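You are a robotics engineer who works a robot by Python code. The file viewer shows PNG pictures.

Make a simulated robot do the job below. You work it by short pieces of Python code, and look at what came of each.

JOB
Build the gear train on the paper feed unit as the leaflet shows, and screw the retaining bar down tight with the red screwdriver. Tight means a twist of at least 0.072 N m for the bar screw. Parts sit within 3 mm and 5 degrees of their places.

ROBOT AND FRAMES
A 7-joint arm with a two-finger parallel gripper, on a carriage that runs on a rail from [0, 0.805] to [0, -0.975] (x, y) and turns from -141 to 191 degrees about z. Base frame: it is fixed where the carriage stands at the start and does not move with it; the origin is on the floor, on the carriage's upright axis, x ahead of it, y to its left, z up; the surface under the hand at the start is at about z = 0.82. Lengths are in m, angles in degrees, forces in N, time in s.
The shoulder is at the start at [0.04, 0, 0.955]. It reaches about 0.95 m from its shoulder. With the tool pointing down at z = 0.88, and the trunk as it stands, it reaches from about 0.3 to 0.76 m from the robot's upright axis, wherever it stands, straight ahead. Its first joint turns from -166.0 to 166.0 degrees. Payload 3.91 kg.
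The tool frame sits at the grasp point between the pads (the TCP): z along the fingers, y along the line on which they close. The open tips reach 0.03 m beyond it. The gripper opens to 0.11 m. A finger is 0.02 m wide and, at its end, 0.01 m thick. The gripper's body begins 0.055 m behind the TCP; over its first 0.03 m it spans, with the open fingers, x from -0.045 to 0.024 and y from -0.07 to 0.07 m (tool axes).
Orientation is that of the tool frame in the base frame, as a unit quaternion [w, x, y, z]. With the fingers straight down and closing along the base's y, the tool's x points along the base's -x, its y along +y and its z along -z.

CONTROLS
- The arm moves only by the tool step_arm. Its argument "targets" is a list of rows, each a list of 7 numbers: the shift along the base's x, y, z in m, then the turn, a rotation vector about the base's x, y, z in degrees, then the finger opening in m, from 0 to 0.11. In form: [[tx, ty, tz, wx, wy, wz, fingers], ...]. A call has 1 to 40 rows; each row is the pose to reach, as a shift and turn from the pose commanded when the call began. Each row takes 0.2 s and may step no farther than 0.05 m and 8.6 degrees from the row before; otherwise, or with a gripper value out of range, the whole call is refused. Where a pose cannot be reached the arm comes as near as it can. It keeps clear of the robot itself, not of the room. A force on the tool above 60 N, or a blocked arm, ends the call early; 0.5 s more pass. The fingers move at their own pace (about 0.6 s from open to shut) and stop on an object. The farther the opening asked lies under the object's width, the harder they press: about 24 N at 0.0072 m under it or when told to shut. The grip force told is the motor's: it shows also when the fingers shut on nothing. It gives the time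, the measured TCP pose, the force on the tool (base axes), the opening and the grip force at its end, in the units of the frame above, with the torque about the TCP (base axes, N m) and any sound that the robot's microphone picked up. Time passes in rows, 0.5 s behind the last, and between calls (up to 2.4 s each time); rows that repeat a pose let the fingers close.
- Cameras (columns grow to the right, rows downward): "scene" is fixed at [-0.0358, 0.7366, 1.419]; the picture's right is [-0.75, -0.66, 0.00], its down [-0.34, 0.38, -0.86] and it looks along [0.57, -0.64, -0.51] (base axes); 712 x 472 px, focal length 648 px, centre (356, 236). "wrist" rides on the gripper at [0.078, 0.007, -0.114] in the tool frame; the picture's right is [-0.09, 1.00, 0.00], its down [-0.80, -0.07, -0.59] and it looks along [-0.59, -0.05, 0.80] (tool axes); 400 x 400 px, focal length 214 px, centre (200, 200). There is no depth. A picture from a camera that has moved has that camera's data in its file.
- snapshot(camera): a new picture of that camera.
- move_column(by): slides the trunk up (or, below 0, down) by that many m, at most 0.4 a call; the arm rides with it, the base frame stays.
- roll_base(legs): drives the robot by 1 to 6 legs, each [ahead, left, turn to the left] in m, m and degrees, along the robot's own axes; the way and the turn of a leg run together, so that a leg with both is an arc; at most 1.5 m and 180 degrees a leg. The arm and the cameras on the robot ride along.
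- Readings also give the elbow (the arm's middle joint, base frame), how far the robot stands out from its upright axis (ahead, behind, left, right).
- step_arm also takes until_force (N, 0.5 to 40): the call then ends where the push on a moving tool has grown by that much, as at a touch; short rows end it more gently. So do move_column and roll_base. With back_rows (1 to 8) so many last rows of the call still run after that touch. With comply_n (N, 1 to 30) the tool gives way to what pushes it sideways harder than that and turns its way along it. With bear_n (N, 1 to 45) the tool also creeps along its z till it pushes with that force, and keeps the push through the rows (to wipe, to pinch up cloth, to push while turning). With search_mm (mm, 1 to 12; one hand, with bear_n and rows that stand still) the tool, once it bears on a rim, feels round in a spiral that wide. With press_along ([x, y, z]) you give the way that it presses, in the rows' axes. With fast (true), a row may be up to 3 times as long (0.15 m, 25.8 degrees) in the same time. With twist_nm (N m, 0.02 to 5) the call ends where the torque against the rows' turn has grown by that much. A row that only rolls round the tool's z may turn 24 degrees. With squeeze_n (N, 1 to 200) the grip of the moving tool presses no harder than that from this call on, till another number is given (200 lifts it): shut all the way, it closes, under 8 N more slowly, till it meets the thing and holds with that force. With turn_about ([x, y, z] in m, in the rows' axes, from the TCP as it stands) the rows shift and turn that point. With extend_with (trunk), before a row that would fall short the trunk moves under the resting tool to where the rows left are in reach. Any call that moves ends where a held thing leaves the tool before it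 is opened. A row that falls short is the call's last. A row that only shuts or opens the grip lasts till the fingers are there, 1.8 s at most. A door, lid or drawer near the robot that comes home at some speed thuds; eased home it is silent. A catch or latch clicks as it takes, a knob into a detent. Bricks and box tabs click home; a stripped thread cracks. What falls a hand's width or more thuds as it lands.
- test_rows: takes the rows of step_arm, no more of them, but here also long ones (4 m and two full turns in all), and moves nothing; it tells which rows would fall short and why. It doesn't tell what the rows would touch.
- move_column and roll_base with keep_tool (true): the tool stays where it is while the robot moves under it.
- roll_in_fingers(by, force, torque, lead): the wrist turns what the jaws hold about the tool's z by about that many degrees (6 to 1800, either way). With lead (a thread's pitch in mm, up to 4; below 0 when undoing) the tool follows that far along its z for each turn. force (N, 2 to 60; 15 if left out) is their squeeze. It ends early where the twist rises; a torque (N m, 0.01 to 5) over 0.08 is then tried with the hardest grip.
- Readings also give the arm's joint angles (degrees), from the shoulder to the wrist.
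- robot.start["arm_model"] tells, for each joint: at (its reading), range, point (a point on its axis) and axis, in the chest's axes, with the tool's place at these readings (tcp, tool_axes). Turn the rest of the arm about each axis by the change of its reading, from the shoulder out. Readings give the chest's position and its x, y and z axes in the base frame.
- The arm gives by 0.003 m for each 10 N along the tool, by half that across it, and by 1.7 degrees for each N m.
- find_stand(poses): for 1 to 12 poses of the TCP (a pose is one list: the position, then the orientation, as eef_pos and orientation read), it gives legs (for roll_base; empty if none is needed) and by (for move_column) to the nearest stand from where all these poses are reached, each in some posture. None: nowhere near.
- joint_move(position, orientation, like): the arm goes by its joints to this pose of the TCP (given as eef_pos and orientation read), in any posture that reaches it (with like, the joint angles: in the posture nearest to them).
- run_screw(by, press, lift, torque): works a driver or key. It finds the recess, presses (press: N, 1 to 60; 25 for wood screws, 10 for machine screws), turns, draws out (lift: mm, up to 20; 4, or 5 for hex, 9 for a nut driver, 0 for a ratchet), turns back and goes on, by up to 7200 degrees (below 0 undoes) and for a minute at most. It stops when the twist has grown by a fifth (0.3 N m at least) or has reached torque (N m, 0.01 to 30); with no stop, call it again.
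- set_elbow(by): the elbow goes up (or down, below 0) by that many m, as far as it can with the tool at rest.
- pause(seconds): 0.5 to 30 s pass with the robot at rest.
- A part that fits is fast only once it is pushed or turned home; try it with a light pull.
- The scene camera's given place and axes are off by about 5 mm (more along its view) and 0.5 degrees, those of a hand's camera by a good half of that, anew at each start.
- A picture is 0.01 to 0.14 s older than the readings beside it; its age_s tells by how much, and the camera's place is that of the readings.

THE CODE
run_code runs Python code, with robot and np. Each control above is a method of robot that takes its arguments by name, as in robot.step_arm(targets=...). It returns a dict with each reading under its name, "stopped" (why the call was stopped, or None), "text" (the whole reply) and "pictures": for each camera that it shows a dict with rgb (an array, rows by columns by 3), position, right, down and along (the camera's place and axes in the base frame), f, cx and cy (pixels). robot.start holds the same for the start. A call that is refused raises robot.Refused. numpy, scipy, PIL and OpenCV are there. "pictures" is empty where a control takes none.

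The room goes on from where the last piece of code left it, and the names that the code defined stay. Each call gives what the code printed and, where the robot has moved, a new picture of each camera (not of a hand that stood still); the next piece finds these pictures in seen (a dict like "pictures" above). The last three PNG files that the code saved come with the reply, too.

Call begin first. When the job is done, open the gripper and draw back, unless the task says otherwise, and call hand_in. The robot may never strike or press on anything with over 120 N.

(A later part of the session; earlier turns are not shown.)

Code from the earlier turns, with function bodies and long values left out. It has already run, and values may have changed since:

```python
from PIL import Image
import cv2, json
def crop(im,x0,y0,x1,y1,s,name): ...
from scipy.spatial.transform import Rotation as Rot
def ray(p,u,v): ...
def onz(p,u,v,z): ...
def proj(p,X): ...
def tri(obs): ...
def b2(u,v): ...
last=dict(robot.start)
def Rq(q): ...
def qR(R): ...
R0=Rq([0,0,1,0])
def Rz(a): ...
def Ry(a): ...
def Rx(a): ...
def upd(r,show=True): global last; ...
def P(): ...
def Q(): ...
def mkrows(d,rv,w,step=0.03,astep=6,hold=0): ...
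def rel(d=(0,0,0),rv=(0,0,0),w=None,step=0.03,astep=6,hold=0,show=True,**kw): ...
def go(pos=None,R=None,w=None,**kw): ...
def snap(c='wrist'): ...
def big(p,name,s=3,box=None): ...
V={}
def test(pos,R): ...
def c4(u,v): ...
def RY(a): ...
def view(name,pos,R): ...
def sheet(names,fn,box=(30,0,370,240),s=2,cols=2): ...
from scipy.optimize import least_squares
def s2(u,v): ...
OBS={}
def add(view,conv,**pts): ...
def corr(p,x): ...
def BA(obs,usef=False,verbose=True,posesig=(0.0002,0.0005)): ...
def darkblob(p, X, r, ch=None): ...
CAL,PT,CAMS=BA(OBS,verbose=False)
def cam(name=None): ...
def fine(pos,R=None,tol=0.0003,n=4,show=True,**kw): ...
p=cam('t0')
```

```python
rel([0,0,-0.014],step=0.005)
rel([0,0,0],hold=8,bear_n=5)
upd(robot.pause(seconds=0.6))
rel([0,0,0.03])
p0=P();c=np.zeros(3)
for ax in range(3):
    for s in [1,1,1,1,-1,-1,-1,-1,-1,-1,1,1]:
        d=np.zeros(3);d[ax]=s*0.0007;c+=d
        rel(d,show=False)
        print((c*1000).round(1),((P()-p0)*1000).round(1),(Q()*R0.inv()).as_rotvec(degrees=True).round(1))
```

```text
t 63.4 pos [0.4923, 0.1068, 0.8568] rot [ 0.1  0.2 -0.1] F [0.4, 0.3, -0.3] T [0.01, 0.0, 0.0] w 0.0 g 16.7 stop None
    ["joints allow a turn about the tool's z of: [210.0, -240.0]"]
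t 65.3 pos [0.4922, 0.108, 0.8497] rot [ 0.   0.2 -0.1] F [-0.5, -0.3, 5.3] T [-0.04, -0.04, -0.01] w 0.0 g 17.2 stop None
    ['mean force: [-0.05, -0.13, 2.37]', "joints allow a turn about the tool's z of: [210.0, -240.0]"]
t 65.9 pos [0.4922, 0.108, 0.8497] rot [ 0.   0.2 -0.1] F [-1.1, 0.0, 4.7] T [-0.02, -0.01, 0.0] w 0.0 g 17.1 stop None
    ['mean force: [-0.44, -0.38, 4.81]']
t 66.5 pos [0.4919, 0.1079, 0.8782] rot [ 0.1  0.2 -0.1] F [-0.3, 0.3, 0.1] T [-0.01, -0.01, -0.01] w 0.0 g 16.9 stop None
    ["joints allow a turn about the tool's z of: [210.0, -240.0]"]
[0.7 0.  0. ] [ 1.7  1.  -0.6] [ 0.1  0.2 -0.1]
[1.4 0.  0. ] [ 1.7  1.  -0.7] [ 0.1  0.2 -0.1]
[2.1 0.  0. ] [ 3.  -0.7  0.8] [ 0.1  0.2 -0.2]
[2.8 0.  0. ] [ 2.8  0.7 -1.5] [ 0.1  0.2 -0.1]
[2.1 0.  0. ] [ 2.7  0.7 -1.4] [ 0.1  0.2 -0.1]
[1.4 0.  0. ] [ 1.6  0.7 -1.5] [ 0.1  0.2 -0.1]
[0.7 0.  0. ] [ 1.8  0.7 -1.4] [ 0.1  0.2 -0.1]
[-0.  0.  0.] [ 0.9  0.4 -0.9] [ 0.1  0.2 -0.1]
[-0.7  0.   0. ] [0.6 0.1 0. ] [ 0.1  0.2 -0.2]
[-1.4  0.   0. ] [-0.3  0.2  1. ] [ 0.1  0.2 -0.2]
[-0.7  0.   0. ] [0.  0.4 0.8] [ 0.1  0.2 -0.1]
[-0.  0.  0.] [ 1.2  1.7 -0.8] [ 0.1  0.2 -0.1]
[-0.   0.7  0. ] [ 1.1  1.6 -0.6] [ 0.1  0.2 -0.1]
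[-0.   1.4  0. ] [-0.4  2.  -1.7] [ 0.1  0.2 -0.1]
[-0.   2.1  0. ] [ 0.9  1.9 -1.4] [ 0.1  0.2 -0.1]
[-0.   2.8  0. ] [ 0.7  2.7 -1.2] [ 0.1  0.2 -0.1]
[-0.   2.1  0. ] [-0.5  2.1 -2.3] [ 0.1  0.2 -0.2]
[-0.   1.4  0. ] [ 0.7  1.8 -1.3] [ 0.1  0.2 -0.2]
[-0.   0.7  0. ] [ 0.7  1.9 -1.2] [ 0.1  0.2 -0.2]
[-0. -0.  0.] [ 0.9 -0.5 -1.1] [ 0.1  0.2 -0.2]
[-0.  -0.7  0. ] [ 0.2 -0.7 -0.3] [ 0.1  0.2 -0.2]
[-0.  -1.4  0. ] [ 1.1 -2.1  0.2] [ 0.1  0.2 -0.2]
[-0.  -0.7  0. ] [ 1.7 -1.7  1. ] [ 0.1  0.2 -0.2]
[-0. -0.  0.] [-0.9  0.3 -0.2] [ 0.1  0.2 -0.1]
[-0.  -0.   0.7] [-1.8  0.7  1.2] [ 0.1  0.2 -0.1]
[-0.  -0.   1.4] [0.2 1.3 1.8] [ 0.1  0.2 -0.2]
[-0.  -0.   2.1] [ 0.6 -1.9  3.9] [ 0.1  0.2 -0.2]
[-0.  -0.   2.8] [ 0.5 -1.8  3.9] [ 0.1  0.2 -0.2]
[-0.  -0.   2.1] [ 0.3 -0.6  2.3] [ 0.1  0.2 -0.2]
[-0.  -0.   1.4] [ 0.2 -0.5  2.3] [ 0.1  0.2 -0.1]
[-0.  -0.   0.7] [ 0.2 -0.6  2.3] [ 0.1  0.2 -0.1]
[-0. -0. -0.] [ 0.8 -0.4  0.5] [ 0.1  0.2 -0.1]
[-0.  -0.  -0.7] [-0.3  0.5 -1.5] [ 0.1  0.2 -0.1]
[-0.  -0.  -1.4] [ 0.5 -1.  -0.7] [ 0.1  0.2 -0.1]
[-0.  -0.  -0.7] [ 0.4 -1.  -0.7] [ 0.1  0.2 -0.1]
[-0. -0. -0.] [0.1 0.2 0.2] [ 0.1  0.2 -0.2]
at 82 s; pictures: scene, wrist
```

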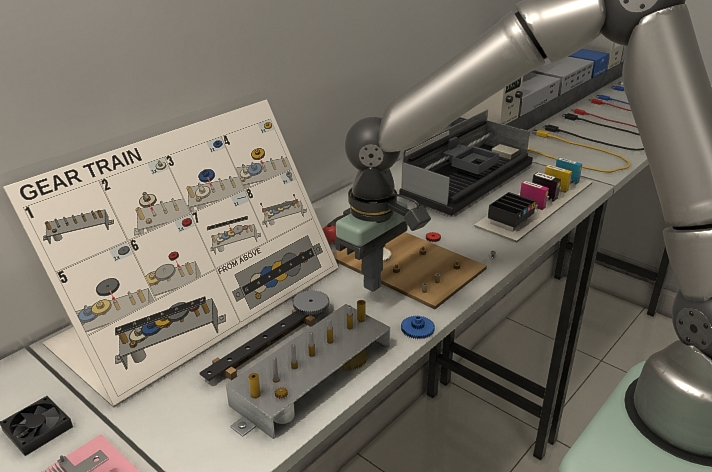

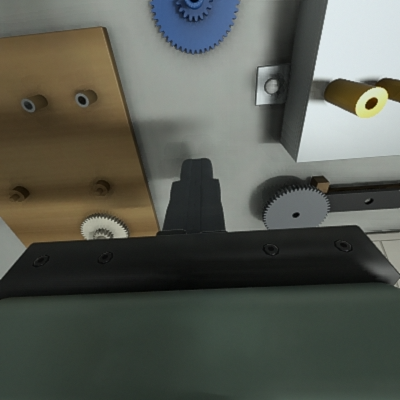

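```python
RAD={'p1':.0016,'p2':.0016,'grey':.0021,'blue':.0021,'sl1':.0016,'sl2':.0016}
def locate(p,names,it=3,verbose=False):
    # camera shift from dark blobs, orientation as read
    q=dict(p)
    for i in range(it):
        uv={k:darkblob(q,PT[k],RAD[k],0 if k in('p1','p2') else 2)[0] for k in names}
        def f(x):
            z=dict(p);z['position']=p['position']+x
            return np.concatenate([proj(z,PT[k])-uv[k] for k in names])
        s=least_squares(f,q['position']-p['position'],x_scale=1e-3)
        q['position']=p['position']+s.x
    if verbose: print('res',s.fun.round(2))
    return q,s.x
p=cam();q,dx=locate(p,['p2','sl1','sl2','grey'],verbose=True);p0=P()+dx;r0=P();c=np.zeros(3);print(dx*1000)
for d in [(.5,0,0),(.5,0,0),(.5,0,0),(-.5,0,0),(-.5,0,0),(-.5,0,0),(0,.5,0),(0,.5,0),(0,-.5,0),(0,-.5,0),(0,0,10),(0,0,-10),(0,0,10),(10,0,0),(-10,-10,0),(0,10,-10)]:
    d=np.array(d)/1000;c+=d
    rel(d,show=False)
    p=cam();q,dx=locate(p,['p2','sl1','sl2','grey'])
    print((c*1000).round(1),'read',((P()-p0)*1000).round(1),'vis',((P()+dx-p0)*1000).round(2),(Q()*R0.inv()).as_rotvec(degrees=True).round(2))
```

```text
res [ 0.06 -0.08 -0.21  0.31  0.03  0.31  0.15 -0.72]
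[-0.4502  0.1147 -0.4288]
[0.5 0.  0. ] read [2.3 0.3 0. ] vis [2.   0.1  0.73] [ 0.11  0.23 -0.11]
[1. 0. 0.] read [2.3 0.2 0. ] vis [ 1.98 -0.03  0.66] [ 0.11  0.23 -0.23]
[1.5 0.  0. ] read [2.2 0.2 0. ] vis [ 1.92 -0.06  0.65] [ 0.11  0.23 -0.23]
[1. 0. 0.] read [ 2.1  1.  -2.2] vis [ 1.45  1.04 -1.53] [ 0.11  0.23 -0.11]
[0.5 0.  0. ] read [ 1.2  1.6 -0.1] vis [-0.32  0.2   0.19] [ 0.11  0.23 -0.23]
[0. 0. 0.] read [ 0.2  0.3 -0.2] vis [ 0.18 -0.28 -0.38] [ 0.11  0.23 -0.11]
[0.  0.5 0. ] read [ 0.3  0.2 -0.2] vis [ 0.2  -0.32 -0.26] [ 0.11  0.23 -0.23]
[0. 1. 0.] read [ 0.4  0.2 -0.2] vis [ 0.36 -0.33 -0.29] [ 0.11  0.23 -0.23]
[0.  0.5 0. ] read [ 0.4  0.2 -0.2] vis [ 0.38 -0.34 -0.31] [ 0.11  0.23 -0.23]
[0. 0. 0.] read [ 1.2 -0.  -0.9] vis [ 0.26 -0.04 -0.88] [ 0.11  0.23 -0.23]
[ 0.  0. 10.] read [ 1.  -1.8 10.3] vis [ 1.38 -2.51 10.42] [ 0.11  0.23 -0.11]
[0. 0. 0.] read [ 0.4 -1.3 -0.3] vis [ 0.07 -1.8  -0.16] [ 0.11  0.34 -0.23]
[ 0.  0. 10.] read [-0.4 -0.   9.9] vis [-1.04 -1.56 11.12] [ 0.11  0.23 -0.11]
[10.  0. 10.] read [ 9.7 -0.1 10. ] vis [10.46  0.56 10.49] [ 0.11  0.23 -0.23]
[  0. -10.  10.] read [  0.1 -11.3   9.4] vis [-0.56 -9.91  7.94] [ 0.11  0.23 -0.23]
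[0. 0. 0.] read [-0.5 -0.3 -1.5] vis [-0.43 -0.84 -1.23] [ 0.    0.23 -0.11]
at 89 s; pictures: scene, wrist
```

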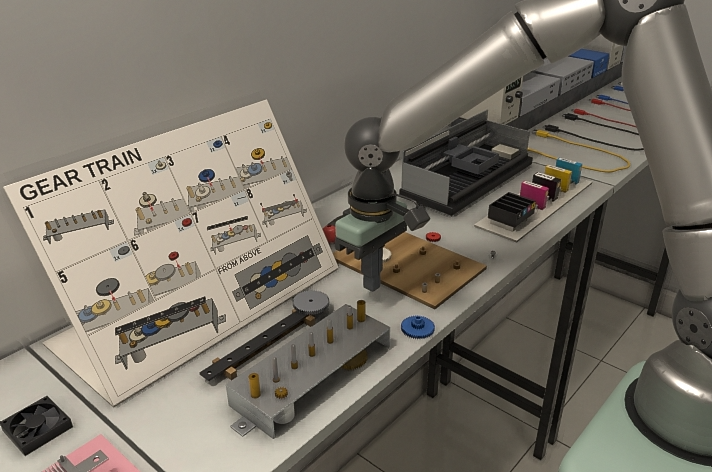

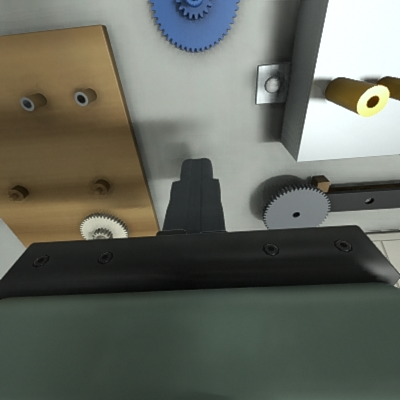

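```python
def vis(tag=''):
    p=cam();q,dx=locate(p,['p2','sl1','sl2','grey'])
    print(tag,(c*1000).round(1),'read',((P()-p0)*1000).round(1),'vis',((P()+dx-p0)*1000).round(2),last['joint angles'])
vis('start')
for i in range(3):
    rel([0,0,0],show=False,hold=3);vis('hold')
for i in range(4):
    rel([0,0,0.003],step=0.0005,show=False);c[2]+=0.003;vis('slow up')
for i in range(4):
    rel([0,0,-0.003],step=0.001,show=False,until_force=10);c[2]-=0.003;vis('uf down')
for i in range(4):
    rel([0,0,0.003],show=False,hold=3);c[2]+=0.003;vis('up hold')
for i in range(3):
    rel([0,0,0],show=False,bear_n=3);vis('bear')
```

```text
start [0. 0. 0.] read [-0.5 -0.3 -1.5] vis [-0.43 -0.84 -1.22] [25.0, 28.9, 48.1, 110.8, -26.8, 52.4, 36.7]
hold [0. 0. 0.] read [-0.3 -0.3 -1.2] vis [-0.18 -0.8  -0.91] [25.0, 28.9, 48.1, 110.7, -26.8, 52.4, 36.7]
hold [0. 0. 0.] read [-0.3 -0.3 -1.2] vis [-0.18 -0.8  -0.93] [25.0, 28.9, 48.1, 110.7, -26.8, 52.4, 36.7]
hold [0. 0. 0.] read [-0.2 -0.3 -1.2] vis [-0.06 -0.8  -0.93] [25.0, 28.9, 48.1, 110.7, -26.8, 52.4, 36.7]
slow up [0. 0. 3.] read [ 0.6 -1.   3.3] vis [ 0.87 -0.56  3.24] [25.2, 28.6, 48.3, 110.6, -26.4, 52.8, 36.4]
slow up [0. 0. 6.] read [ 0.8 -0.3  5.8] vis [ 0.24 -1.17  4.97] [25.2, 28.3, 48.5, 110.5, -26.2, 53.1, 36.2]
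slow up [0. 0. 9.] read [1.4 0.1 8.6] vis [ 1.34 -0.74  9.8 ] [25.3, 28.0, 48.6, 110.4, -25.9, 53.3, 36.1]
slow up [ 0.  0. 12.] read [ 1.3 -0.8 11.1] vis [ 0.43 -2.19 11.27] [25.5, 27.7, 48.8, 110.1, -25.6, 53.8, 35.8]
uf down [0. 0. 9.] read [ 1.1 -0.5  9.3] vis [ 2.8  -1.39  9.7 ] [25.4, 27.9, 48.6, 110.3, -25.7, 53.5, 35.9]
uf down [0. 0. 6.] read [-0.3 -2.2  6.1] vis [-0.09 -3.14  5.86] [25.5, 28.0, 48.5, 110.5, -25.9, 53.2, 35.8]
uf down [0. 0. 3.] read [ 1.7 -0.8  2.9] vis [ 2.03 -0.1   2.82] [24.9, 28.6, 48.0, 110.6, -26.4, 52.7, 36.3]
uf down [0. 0. 0.] read [ 2.3 -1.4  1. ] vis [ 2.41 -1.86  1.15] [24.8, 28.6, 47.9, 110.7, -26.5, 52.5, 36.4]
up hold [0. 0. 3.] read [ 0.5 -1.   3.4] vis [ 0.85 -1.64  3.34] [24.9, 28.4, 48.0, 110.5, -26.2, 52.8, 36.2]
up hold [0. 0. 6.] read [ 1.5 -0.4  5.9] vis [ 2.11 -1.3   6.73] [25.1, 28.2, 48.2, 110.4, -25.9, 53.1, 36.0]
up hold [0. 0. 9.] read [ 0.2 -0.5  8.5] vis [-0.46 -0.61  8.57] [25.2, 27.8, 48.4, 110.3, -25.6, 53.4, 35.8]
up hold [ 0.  0. 12.] read [ 1.6  0.3 12. ] vis [ 1.03 -0.52 12.59] [25.3, 27.6, 48.6, 110.1, -25.3, 53.8, 35.6]
bear [ 0.  0. 12.] read [ 1.6  0.3 12. ] vis [ 1.01 -0.49 12.52] [25.3, 27.6, 48.6, 110.1, -25.3, 53.8, 35.6]
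bear [ 0.  0. 12.] read [ 0.3 -0.1 10.5] vis [ 0.24 -0.17 10.67] [25.2, 27.7, 48.4, 110.2, -25.4, 53.6, 35.7]
bear [ 0.  0. 12.] read [ 1.1  0.2 10.5] vis [ 0.15  0.26 10.75] [25.1, 27.8, 48.3, 110.3, -25.5, 53.5, 35.8]
at 106 s; pictures: scene, wrist
```

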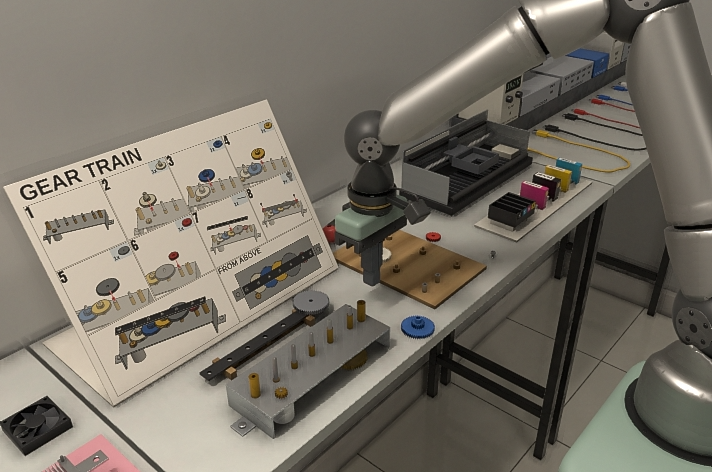

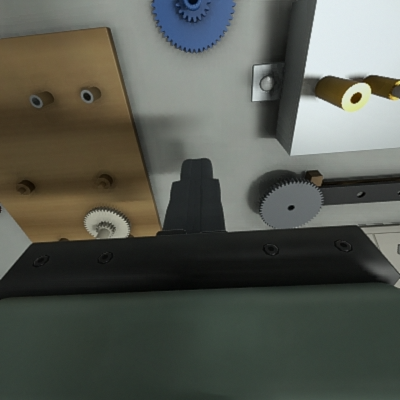

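```python
p=cam();q,dx=locate(p,['p2','sl1','sl2','grey']);q0=q['position'].copy();c=np.zeros(3);r0=P();pp0=p['position'].copy()
for d in [(.5,0,0),(.5,0,0),(.5,0,0),(-.5,0,0),(-.5,0,0),(-.5,0,0),(0,.5,0),(0,.5,0),(0,-.5,0),(0,-.5,0),(0,0,-10),(0,0,10),(10,0,0),(-10,-10,0),(0,10,0)]:
    d=np.array(d)/1000;c+=d
    rel(d,show=False)
    p=cam();q,dx=locate(p,['p2','sl1','sl2','grey'])
    print((c*1000).round(1),'read',((P()-r0)*1000).round(1),'campos',((p['position']-pp0)*1000).round(1),'vis',((q['position']-q0)*1000).round(2),p['along'].round(4))
```

```text
[0.5 0.  0. ] read [-0.1  0.   0. ] campos [ 0. -0.  0.] vis [-0.07 -0.   -0.01] [ 0.5878 -0.0538 -0.8072]
[1. 0. 0.] read [ 0.7 -0.7 -0.8] campos [ 0.6 -1.   0.4] vis [ 0.67 -0.56  0.03] [ 0.5877 -0.0547 -0.8072]
[1.5 0.  0. ] read [ 1.7  0.8 -0.7] campos [-0.  -0.   1.1] vis [1.92 0.37 0.05] [ 0.5855 -0.0557 -0.8088]
[1. 0. 0.] read [ 1.7  0.7 -0.7] campos [-0.  -0.   1.1] vis [1.88 0.31 0.06] [ 0.5855 -0.0558 -0.8088]
[0.5 0.  0. ] read [ 1.7  0.7 -0.7] campos [-0.1 -0.1  1.1] vis [1.85 0.28 0.07] [ 0.5856 -0.0558 -0.8087]
[0. 0. 0.] read [-1.1  0.1 -1. ] campos [-1.4 -0.   0.5] vis [-0.24  0.14  0.06] [ 0.5885 -0.0553 -0.8066]
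[0.  0.5 0. ] read [-1.   0.1 -1.1] campos [-1.3 -0.   0.5] vis [-0.1   0.11 -0.01] [ 0.5883 -0.0553 -0.8067]
[0. 1. 0.] read [ 0.1  1.4 -1.1] campos [-0.1  1.1 -0. ] vis [0.51 1.36 0.05] [ 0.5873 -0.0546 -0.8075]
[0.  0.5 0. ] read [ 0.4  1.  -1.1] campos [ 0.1  0.7 -0. ] vis [0.54 1.26 0.08] [ 0.5875 -0.0545 -0.8074]
[0. 0. 0.] read [-0.2 -0.6 -1.7] campos [-0.7 -0.7 -0.3] vis [ 0.64 -0.62  0.12] [ 0.5869 -0.0536 -0.8079]
[  0.   0. -10.] read [ -0.8  -1.3 -10.4] campos [-1.2 -0.2 -9.3] vis [ 0.16 -0.55 -9.37] [ 0.5873 -0.0538 -0.8076]
[0. 0. 0.] read [ 0.4 -0.1  0.4] campos [-0.6 -1.2  1. ] vis [ 0.34 -0.74  1.23] [ 0.5875 -0.0529 -0.8075]
[10.  0.  0.] read [ 9.4 -0.7 -1.1] campos [ 9.5 -0.2  1.1] vis [10.28 -1.    0.3 ] [ 0.5864 -0.0552 -0.8081]
[  0. -10.   0.] read [-1.9 -9.6  0.5] campos [-1.3 -8.2  2.2] vis [-0.79 -8.88  1.26] [ 0.5876 -0.0541 -0.8073]
[0. 0. 0.] read [ 0.2  0.7 -0.8] campos [-0.1  2.4  1.5] vis [0.   1.08 0.97] [ 0.5886 -0.0555 -0.8065]
at 113 s; pictures: scene, wrist
```

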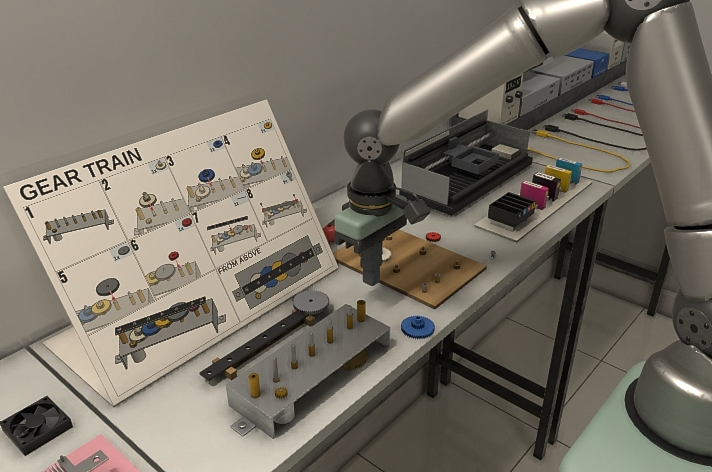

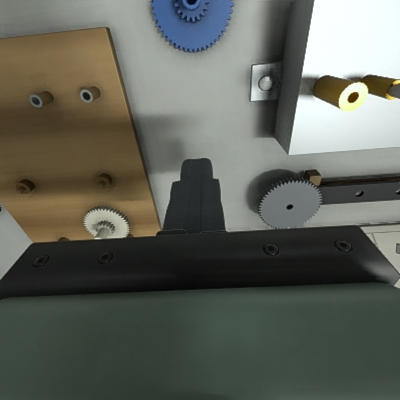

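```python
add('u1',c4,Ab=(205,540),Cb=(1211,453));add('u2',c4,Ab=(350,512));add('u3',c4,Cb=(981,453));add('u4',c4,Cb=(805,455),Ab=(22,597))
for i,n in enumerate(['t0']):
    pc=corr(V[n],CAL);q,dx=locate(pc,['p2','sl1','sl2','grey'])
    for k in ['p2','sl1','sl2','grey']: OBS[(n,k)]=darkblob(q,PT[k],RAD[k],0 if k=='p2' else 2)[0]
CAL,PT,CAMS=BA(OBS,posesig=(0.0006,0.0012));CAL[6]=0
# nominal mount in tool frame, averaged
ms=[];Rs=[]
for n in V:
    if 'tcp' in V[n]:
        p=V[n];ms.append(p['R'].inv().apply(p['position']-p['tcp']));Rs.append(p['R'].inv()*Rot.from_matrix(np.array([p['right'],p['down'],p['along']]).T))
print(np.mean(ms,0),np.std(ms,0))
Mm=Rot.concatenate(Rs).mean().as_matrix();print(Mm.T)
TC=corr(dict(position=np.mean(ms,0),right=Mm[:,0],down=Mm[:,1],along=Mm[:,2],f=214.3,cx=200.,cy=200.),CAL);print(TC)
for X,uv in [((0.01,-0.055,0.03),(350,660)),((-0.01,-0.055,0.03),(381,748)),((0.01,0.055,0.03),(995,611)),((-0.01,0.055,0.03),(982,713))]:
    d=ray(TC,*c4(*uv)); print(proj(TC,X),c4(*uv),TC['position']+d*(X[1]-TC['position'][1])/d[1])
```

```text
cal [ 2.4442 -1.1516  7.5632] [ 0.113  -0.0973 -0.4027] 4.586883318902742e-08 rms 0.23881845141468483
  big ('k1', 'D') [-0.6295  0.6675]
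  big ('k6', 'pin') [0.2379 1.0147]
  big ('k7', 'D') [ 0.5661 -0.6095]
  big ('k8', 'D') [-0.8559  1.2366]
A [0.403  0.1748 0.8541]
Ab [0.4034 0.1751 0.8194]
B [0.4864 0.1749 0.8548]
C [0.4031 0.3985 0.8549]
Cb [0.4038 0.3984 0.8194]
D [0.4865 0.3984 0.8544]
blue [0.3976 0.1152 0.8389]
grey [0.545  0.189  0.8406]
h0 [0.5405 0.3859 0.8334]
h1 [0.5403 0.3516 0.8346]
h2 [0.5403 0.3195 0.8342]
h3 [0.5401 0.2873 0.8343]
h4 [0.5399 0.2523 0.8347]
p1 [0.445  0.3855 0.8851]
p2 [0.4448 0.1881 0.885 ]
pin [0.4194 0.3659 0.8633]
s1 [0.4451 0.3516 0.8912]
s2 [0.4449 0.3194 0.8914]
s3 [0.4448 0.2873 0.8915]
s4 [0.4448 0.2522 0.8909]
s5 [0.4446 0.2122 0.8913]
scr2 [0.4794 0.3127 0.8286]
sl1 [0.4398 0.0054 0.8403]
sl2 [0.4397 0.0406 0.8404]
pose dev 0.3900847271261295 0.03679529236098567
[ 0.0777  0.0072 -0.1136] [0.0013 0.0008 0.0006]
[[-0.0876  0.9962 -0.0007]
 [-0.8011 -0.0708 -0.5943]
 [-0.5921 -0.0515  0.8042]]
{'position': array([ 0.0739,  0.0093, -0.1068]), 'right': array([-0.0829,  0.9965,  0.0048]), 'down': array([-0.8029, -0.0639, -0.5927]), 'along': array([-0.5903, -0.053 ,  0.8054]), 'f': np.float64(214.3), 'cx': 200.0, 'cy': 200.0}
[117.6603 163.671 ] (117.125, 164.625) [ 0.0099 -0.055   0.0287]
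[125.7993 187.3969] (124.875, 186.625) [-0.0086 -0.055   0.0289]
[275.839  151.8536] (278.375, 152.375) [0.0119 0.055  0.0249]
[272.4059 177.3468] (275.125, 177.875) [-0.007   0.055   0.0242]
at 113 s; pictures: none, as the robot has not moved
```

```python
print(proj(TC,(0.01,0,0.03)))
def view(name,pos,R,w=None):
    go(pos,R,w=w,show=False,hold=1)
    p=cam(name);print(name,P(),last['stopped']);return p
go([0.49,0.11,0.93],RY(0),w=0.08,show=False)
view('w0',[0.56,0.01,0.91],RY(0))
view('w1',[0.54,-0.04,0.91],RY(30))
view('w2',[0.53,-0.11,0.89],RY(0))
view('w3',[0.43,-0.11,0.89],RY(-20))
view('w4',[0.40,-0.127,0.875],RY(0))
sheet(['w0','w1','w2','w3'],'a.png')
big(V['w4'],'b.png',8,(140,90,260,220))
```

```text
[195.1947 157.8785]
w0 [0.5584 0.0112 0.9116] None
w1 [ 0.541  -0.0405  0.907 ] None
w2 [ 0.5312 -0.1104  0.8911] None
w3 [ 0.428  -0.1106  0.8898] None
w4 [ 0.3992 -0.1271  0.8733] None
at 121 s; pictures: scene, wrist, a.png, b.png
```

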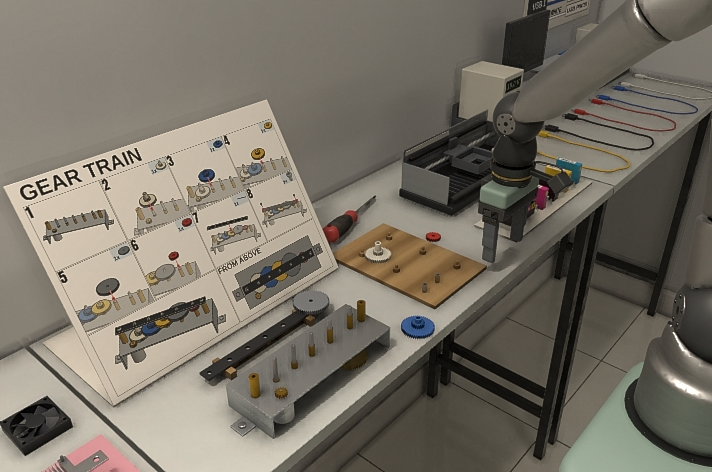

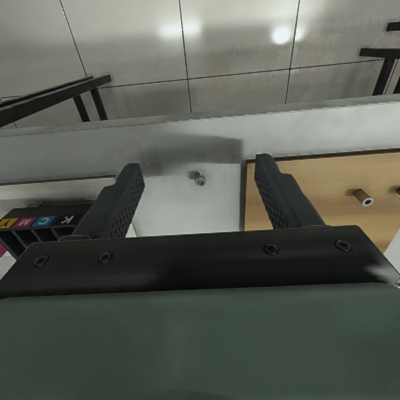

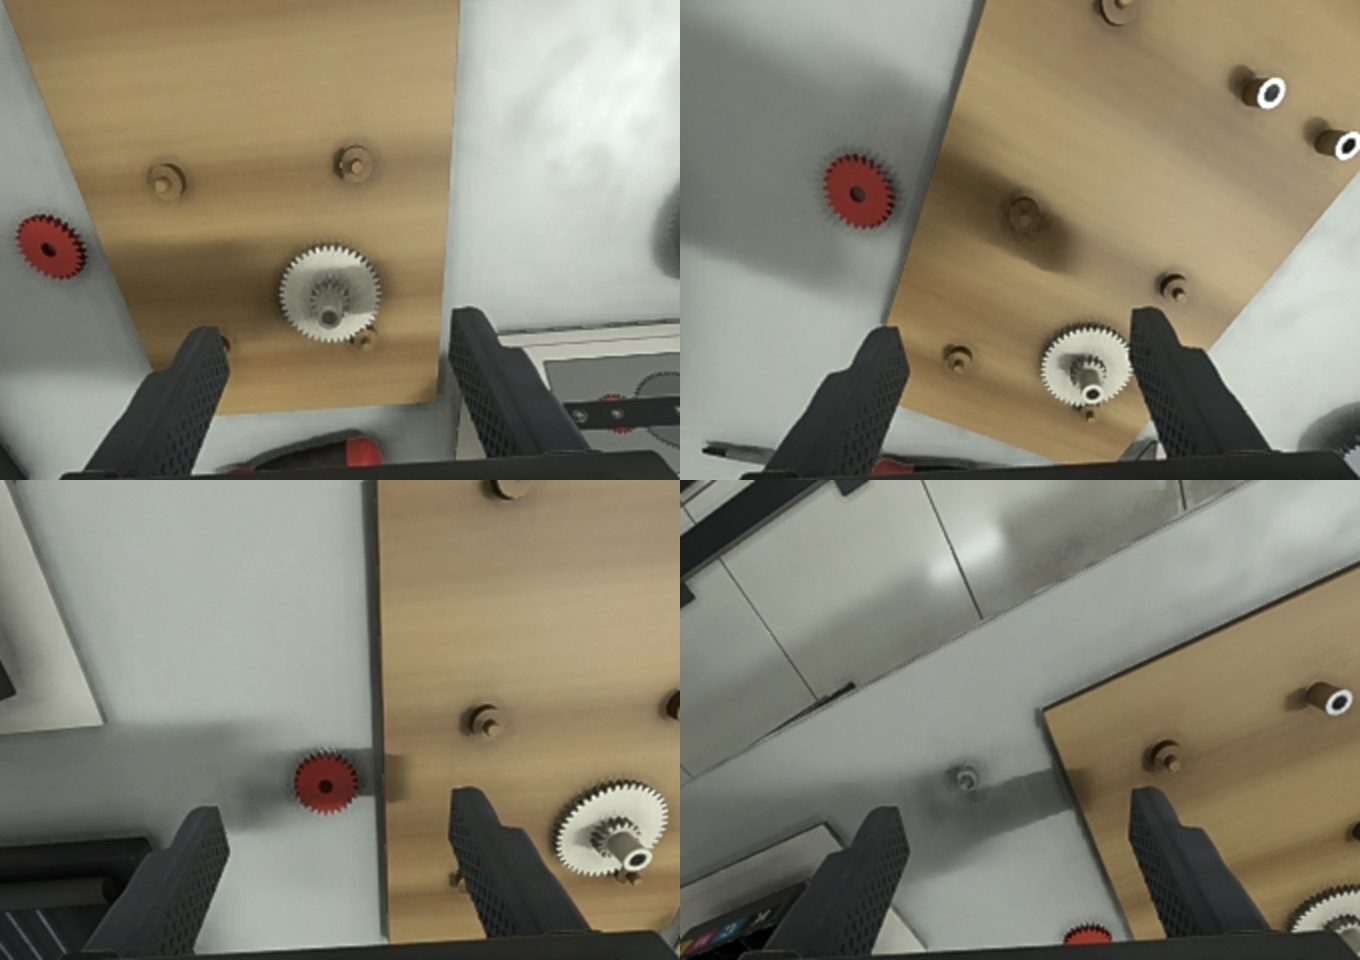

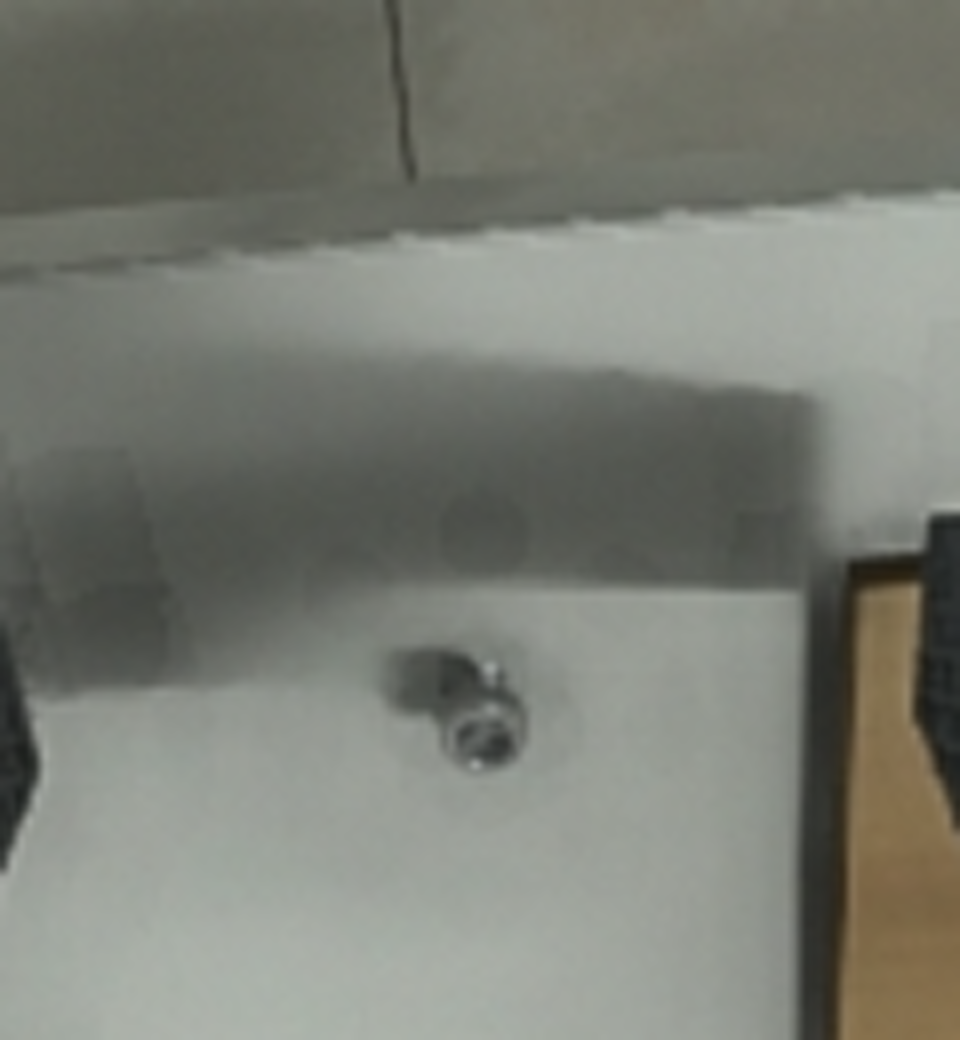

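```python
add('w0',s2,white=(330,317),red=(48,249),g1=(161,186),g2=(356,167))
add('w1',s2,white=(1093,394),red=(857,194),sl1=(1272,93),sl2=(1347,145),g2=(1179,294),g3=(958,366))
add('w2',s2,white=(639,859),red=(325,787),g1=(491,729))
add('w3',s2,sl1=(1338,702),scr1=(967,780),g0=(1175,765),bc=(1043,711))
add('d',c4,white=(834,721),red=(421,620),scr1=(217,150),g0=(572,243),g1=(613,547),g2=(883,522),g3=(645,768),bc=(380,70))
OBS[('w4','scr1')]=np.array([140+482.5/8-.5,90+742.5/8-.5])
CAL,PT,CAMS=BA(OBS,posesig=(0.0006,0.0012),verbose=False);CAL[6]=0
print(CAL)
for k in ['white','red','scr1','scr2','g0','g1','g2','g3','bc','blue','grey','sl1','sl2']: print(k,PT[k])
def rect(p,X,half=0.03,n=600):
    # top view (x up, y left) of the plane z=X[2]
    g=np.linspace(half,-half,n); gy,gx=np.meshgrid(g,g)
    pts=np.stack([X[0]+gx,X[1]+gy,np.full_like(gx,X[2])],-1)
    d=pts-p['position']; w=d@p['along']
    u=(p['cx']+p['f']*(d@p['right'])/w).astype(np.float32);v=(p['cy']+p['f']*(d@p['down'])/w).astype(np.float32)
    return cv2.remap(p['rgb'],u,v,cv2.INTER_CUBIC)
def rings(a,half,rs,col=(0,255,0)):
    n=a.shape[0];a=a.copy();c=(n-1)/2
    for r in rs:
        for t in np.arange(0,360,10):
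            x=c+r/half*c*np.cos(np.radians(t));y=c+r/half*c*np.sin(np.radians(t));cv2.circle(a,(int(round(x)),int(round(y))),1,col,-1)
    cv2.drawMarker(a,(int(c),int(c)),col,cv2.MARKER_CROSS,10,1)
    return a
def tile(ims,fn,cols=2):
    ims=list(ims)
    while len(ims)%cols: ims.append(np.zeros_like(ims[0]))
    Image.fromarray(np.vstack([np.hstack(ims[i:i+cols]) for i in range(0,len(ims),cols)])).save(fn)
wz=lambda k,z:np.array([PT[k][0],PT[k][1],z])
tile([rings(rect(CAMS['w0'],wz('white',0.8305),n=450),.03,[.02]),rings(rect(CAMS['w2'],wz('white',0.8305),n=450),.03,[.02]),rings(rect(CAMS['w0'],PT['white'],n=450),.03,[.004]),
 rings(rect(CAMS['w1'],PT['red'],n=450),.03,[.012]),rings(rect(CAMS['c'],wz('blue',0.8255),n=450),.03,[.024,0.008]),rings(rect(CAMS['k4'],PT['grey'],n=450),.03,[.024])],'a.png',3)
```

```text
[ 0.0026 -0.0012  0.0076  0.0019 -0.0024 -0.0066  0.    ]
white [0.5611 0.0093 0.8545]
red [ 0.5319 -0.1141  0.8261]
scr1 [ 0.4154 -0.1265  0.8318]
scr2 [0.4794 0.3127 0.8286]
g0 [ 0.4389 -0.0497  0.8415]
g1 [ 0.5094 -0.0504  0.8387]
g2 [0.5095 0.0239 0.8371]
g3 [ 0.5856 -0.0502  0.8355]
bc [ 0.4048 -0.0883  0.8249]
blue [0.3975 0.1152 0.8389]
grey [0.5449 0.1889 0.8406]
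sl1 [0.4394 0.0062 0.8415]
sl2 [0.4394 0.0409 0.8411]
at 121 s; pictures: a.png
```

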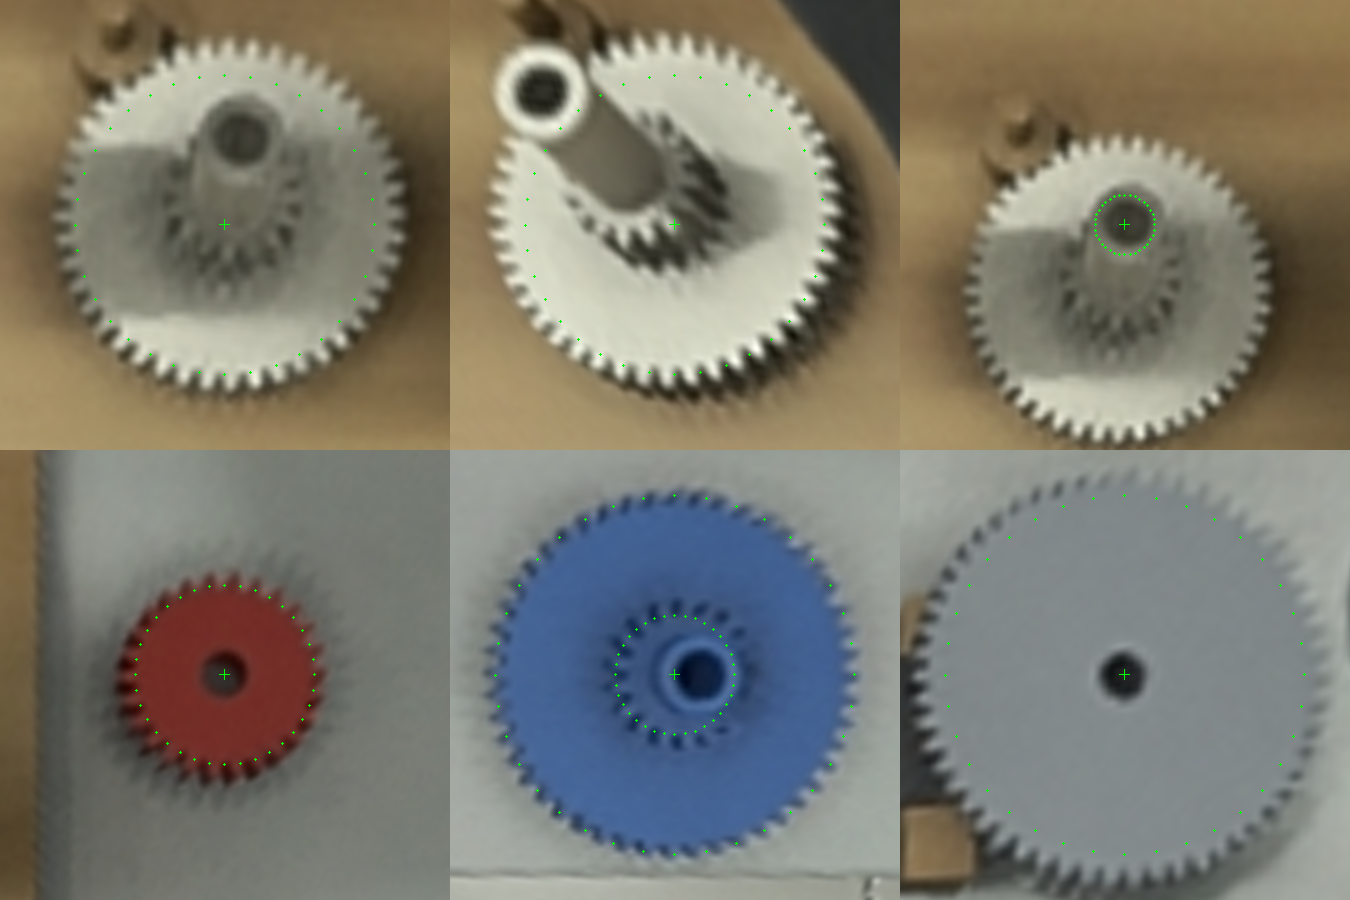

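```python
TC=corr(dict(position=np.array([0.078,0.007,-0.114]),right=Mm[:,0],down=Mm[:,1],along=Mm[:,2],f=214.3,cx=200.,cy=200.),CAL)
TC['position']=corr(dict(position=np.mean(ms,0),right=Mm[:,0],down=Mm[:,1],along=Mm[:,2],f=214.3,cx=200.,cy=200.),CAL)['position']
print(TC['position'],proj(TC,(0.01,0,0.03)))
def axes(p): return np.array([p['right'],p['down'],p['along']]).T
def toolpose(q):
    R=Rot.from_matrix(axes(q)@axes(TC).T); return q['position']-R.apply(TC['position']),R
def mark(p,pts,name,s=5,box=(110,70,290,230)):
    a=cv2.resize(p['rgb'][box[1]:box[3],box[0]:box[2]],None,fx=s,fy=s,interpolation=cv2.INTER_CUBIC)
    for X in pts:
        u,v=proj(p,X);cv2.circle(a,(int(round((u-box[0]+.5)*s-.5)),int(round((v-box[1]+.5)*s-.5))),1,(0,255,0),-1)
    if name: Image.fromarray(a).save(name)
    return a
def circ(X,r,n=24): return [np.array(X)+r*np.array([np.cos(t),np.sin(t),0]) for t in np.linspace(0,2*np.pi,n,endpoint=False)]
RAD.update(white=.003,red=.003,grey=.003,blue=.003)
go([0.42,-0.10,0.92],RY(0),w=0.032,show=False)
go([0.561,0.009,0.92],RY(0),show=False)
go([0.561,0.009,0.893],RY(0))
p=cam();uv,X=darkblob(p,PT['white'],.003);t,R=toolpose(p);print(X,t,X-t)
rel([X[0]-t[0],X[1]-t[1],0.8735-t[2]],step=0.006)
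p=cam();uv,X=darkblob(p,PT['white'],.003);t,R=toolpose(p);print(X,t,X-t)
mark(p,circ(X,.005),'a.png')
```

```text
[ 0.0739  0.0094 -0.1067] [195.1389 157.9073]
t 124.2 pos [0.5625, 0.0083, 0.8927] rot [ 0.1 -0.1  0. ] F [0.1, -0.4, 0.0] T [0.0, 0.0, -0.01] w 0.0317 g 0.1 stop None
    ["joints allow a turn about the tool's z of: [220.0, -220.0]"]
[0.5619 0.009  0.8545] [0.5618 0.0087 0.8936] [ 0.0001  0.0003 -0.0391]
t 125.5 pos [0.5625, 0.0088, 0.8722] rot [ 0.1 -0.1  0. ] F [-0.1, 0.3, -0.3] T [0.01, 0.03, -0.06] w 0.0317 g 0.0 stop None
    ["joints allow a turn about the tool's z of: [220.0, -220.0]"]
[0.561  0.0099 0.8545] [0.5614 0.0109 0.8741] [-0.0004 -0.0011 -0.0196]
at 125 s; pictures: scene, wrist, a.png
```

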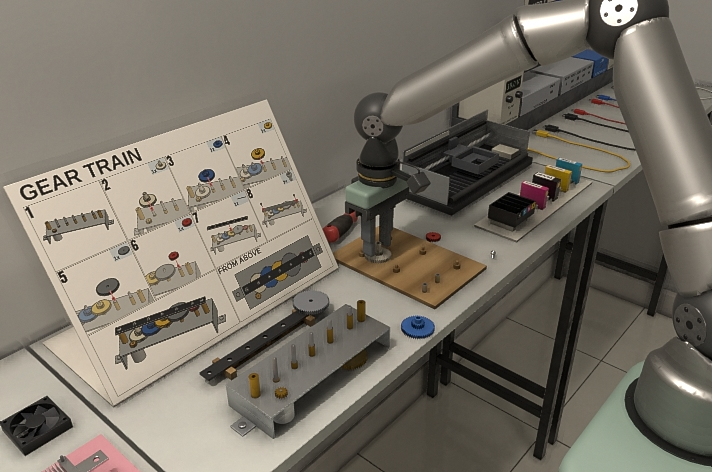

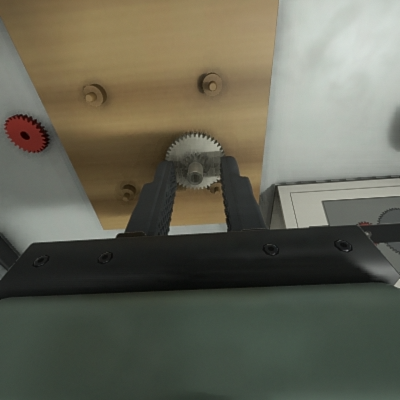

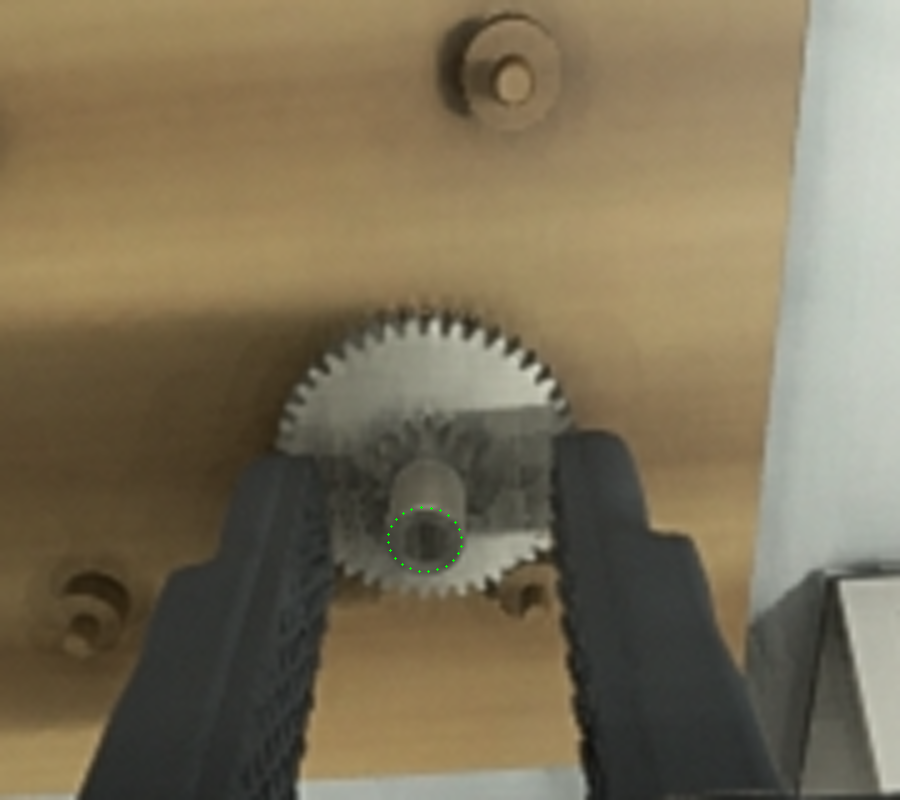

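```python
rel([0,-0.0008,0],w=0.018,hold=1,show=False)
rel(w=0.0,hold=2)
rel([0,0,0.02],step=0.007)
rel([0,0,0.05])
def intool(p):
    q=dict(TC);q['rgb']=p['rgb'];return q
p=cam('hw');q=intool(p)
uv,Xb=darkblob(q,[0,0,0.0195],.003);print(Xb)
a=mark(q,circ(Xb,.005)+circ([Xb[0],Xb[1],0.041],.0235,48),'a.png',8,(140,100,250,210))
```

```text
t 127.2 pos [0.5625, 0.0084, 0.873] rot [ 0.1 -0.1  0. ] F [-1.0, 0.5, -0.5] T [0.0, 0.03, 0.02] w 0.0093 g 24.2 stop None
    ['mean force: [-0.1, 0.39, 0.11]', "joints allow a turn about the tool's z of: [220.0, -220.0]"]
t 128.3 pos [0.5631, 0.0103, 0.8939] rot [ 0.1 -0.1  0. ] F [-0.1, -0.6, 0.9] T [0.0, 0.02, 0.02] w 0.0093 g 23.8 stop None
    ["joints allow a turn about the tool's z of: [220.0, -220.0]"]
t 129.2 pos [0.5616, 0.009, 0.9449] rot [ 0.1 -0.1  0. ] F [0.5, 0.8, -0.5] T [0.01, 0.02, 0.01] w 0.0093 g 23.9 stop None
    ["joints allow a turn about the tool's z of: [170.0, -220.0]"]
[-0.0006  0.0011  0.0195]
at 129 s; pictures: scene, wrist, a.png
```

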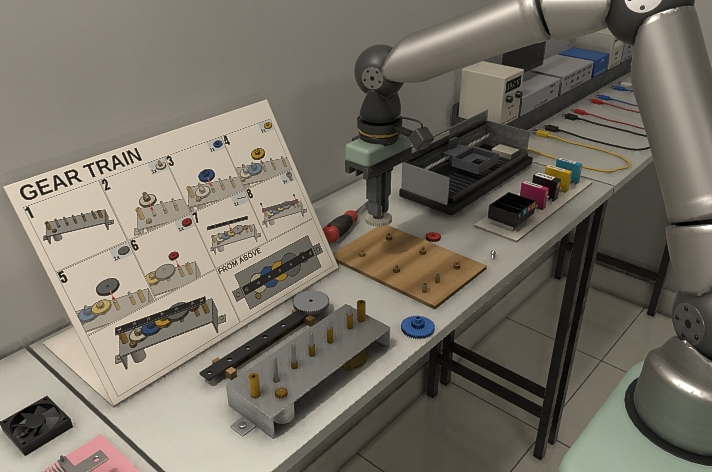

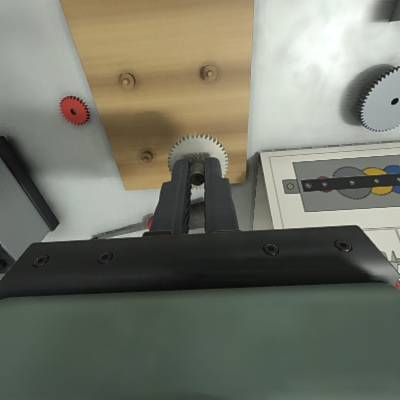

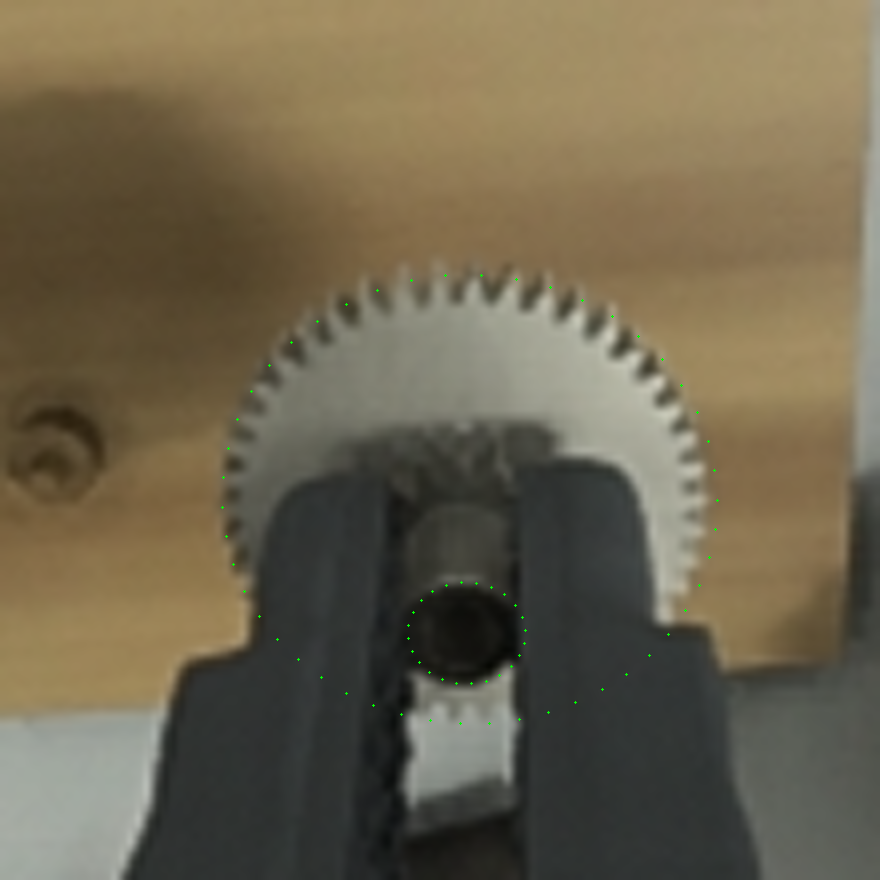

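```python
held=np.array([-0.0002,0.0005,0.047])
SH={k:np.array([0.4448,PT[k][1],0.8913]) for k in ['s1','s2','s3','s4','s5']}
for k in SH: SH[k][0]=np.interp(SH[k][1],[PT['p2'][1],PT['p1'][1]],[PT['p2'][0],PT['p1'][0]])
print(SH,PT['p1'],PT['p2'])
go([0.50,0.15,0.97],RY(0),show=False)
go([0.445,0.3515,0.97],RY(0),show=False)
go([0.445,0.3515,0.947],RY(0),step=0.01)
def chassis_pts():
    L=[]
    for k in ['p1','p2']: L+=circ(PT[k],.0055,16)+[PT[k]]
    for k in SH: L+=circ(SH[k],.0018,8)
    L+=[PT[k] for k in ['A','B','C','D','pin']]
    return L
p=cam('i1')
mark(p,chassis_pts(),'a.png',4,(0,40,330,230))
```

```text
{'s1': array([0.445 , 0.3516, 0.8913]), 's2': array([0.445 , 0.3194, 0.8913]), 's3': array([0.4449, 0.2873, 0.8913]), 's4': array([0.4448, 0.2522, 0.8913]), 's5': array([0.4448, 0.2122, 0.8913])} [0.4451 0.3855 0.8851] [0.4447 0.1881 0.885 ]
t 133.7 pos [0.4487, 0.354, 0.9474] rot [-0.2  0.2  0. ] F [-0.4, 0.2, -1.0] T [-0.01, -0.02, -0.01] w 0.0088 g 24.0 stop None
    ["joints allow a turn about the tool's z of: [130.0, -260.0]"]
at 134 s; pictures: scene, wrist, a.png
```

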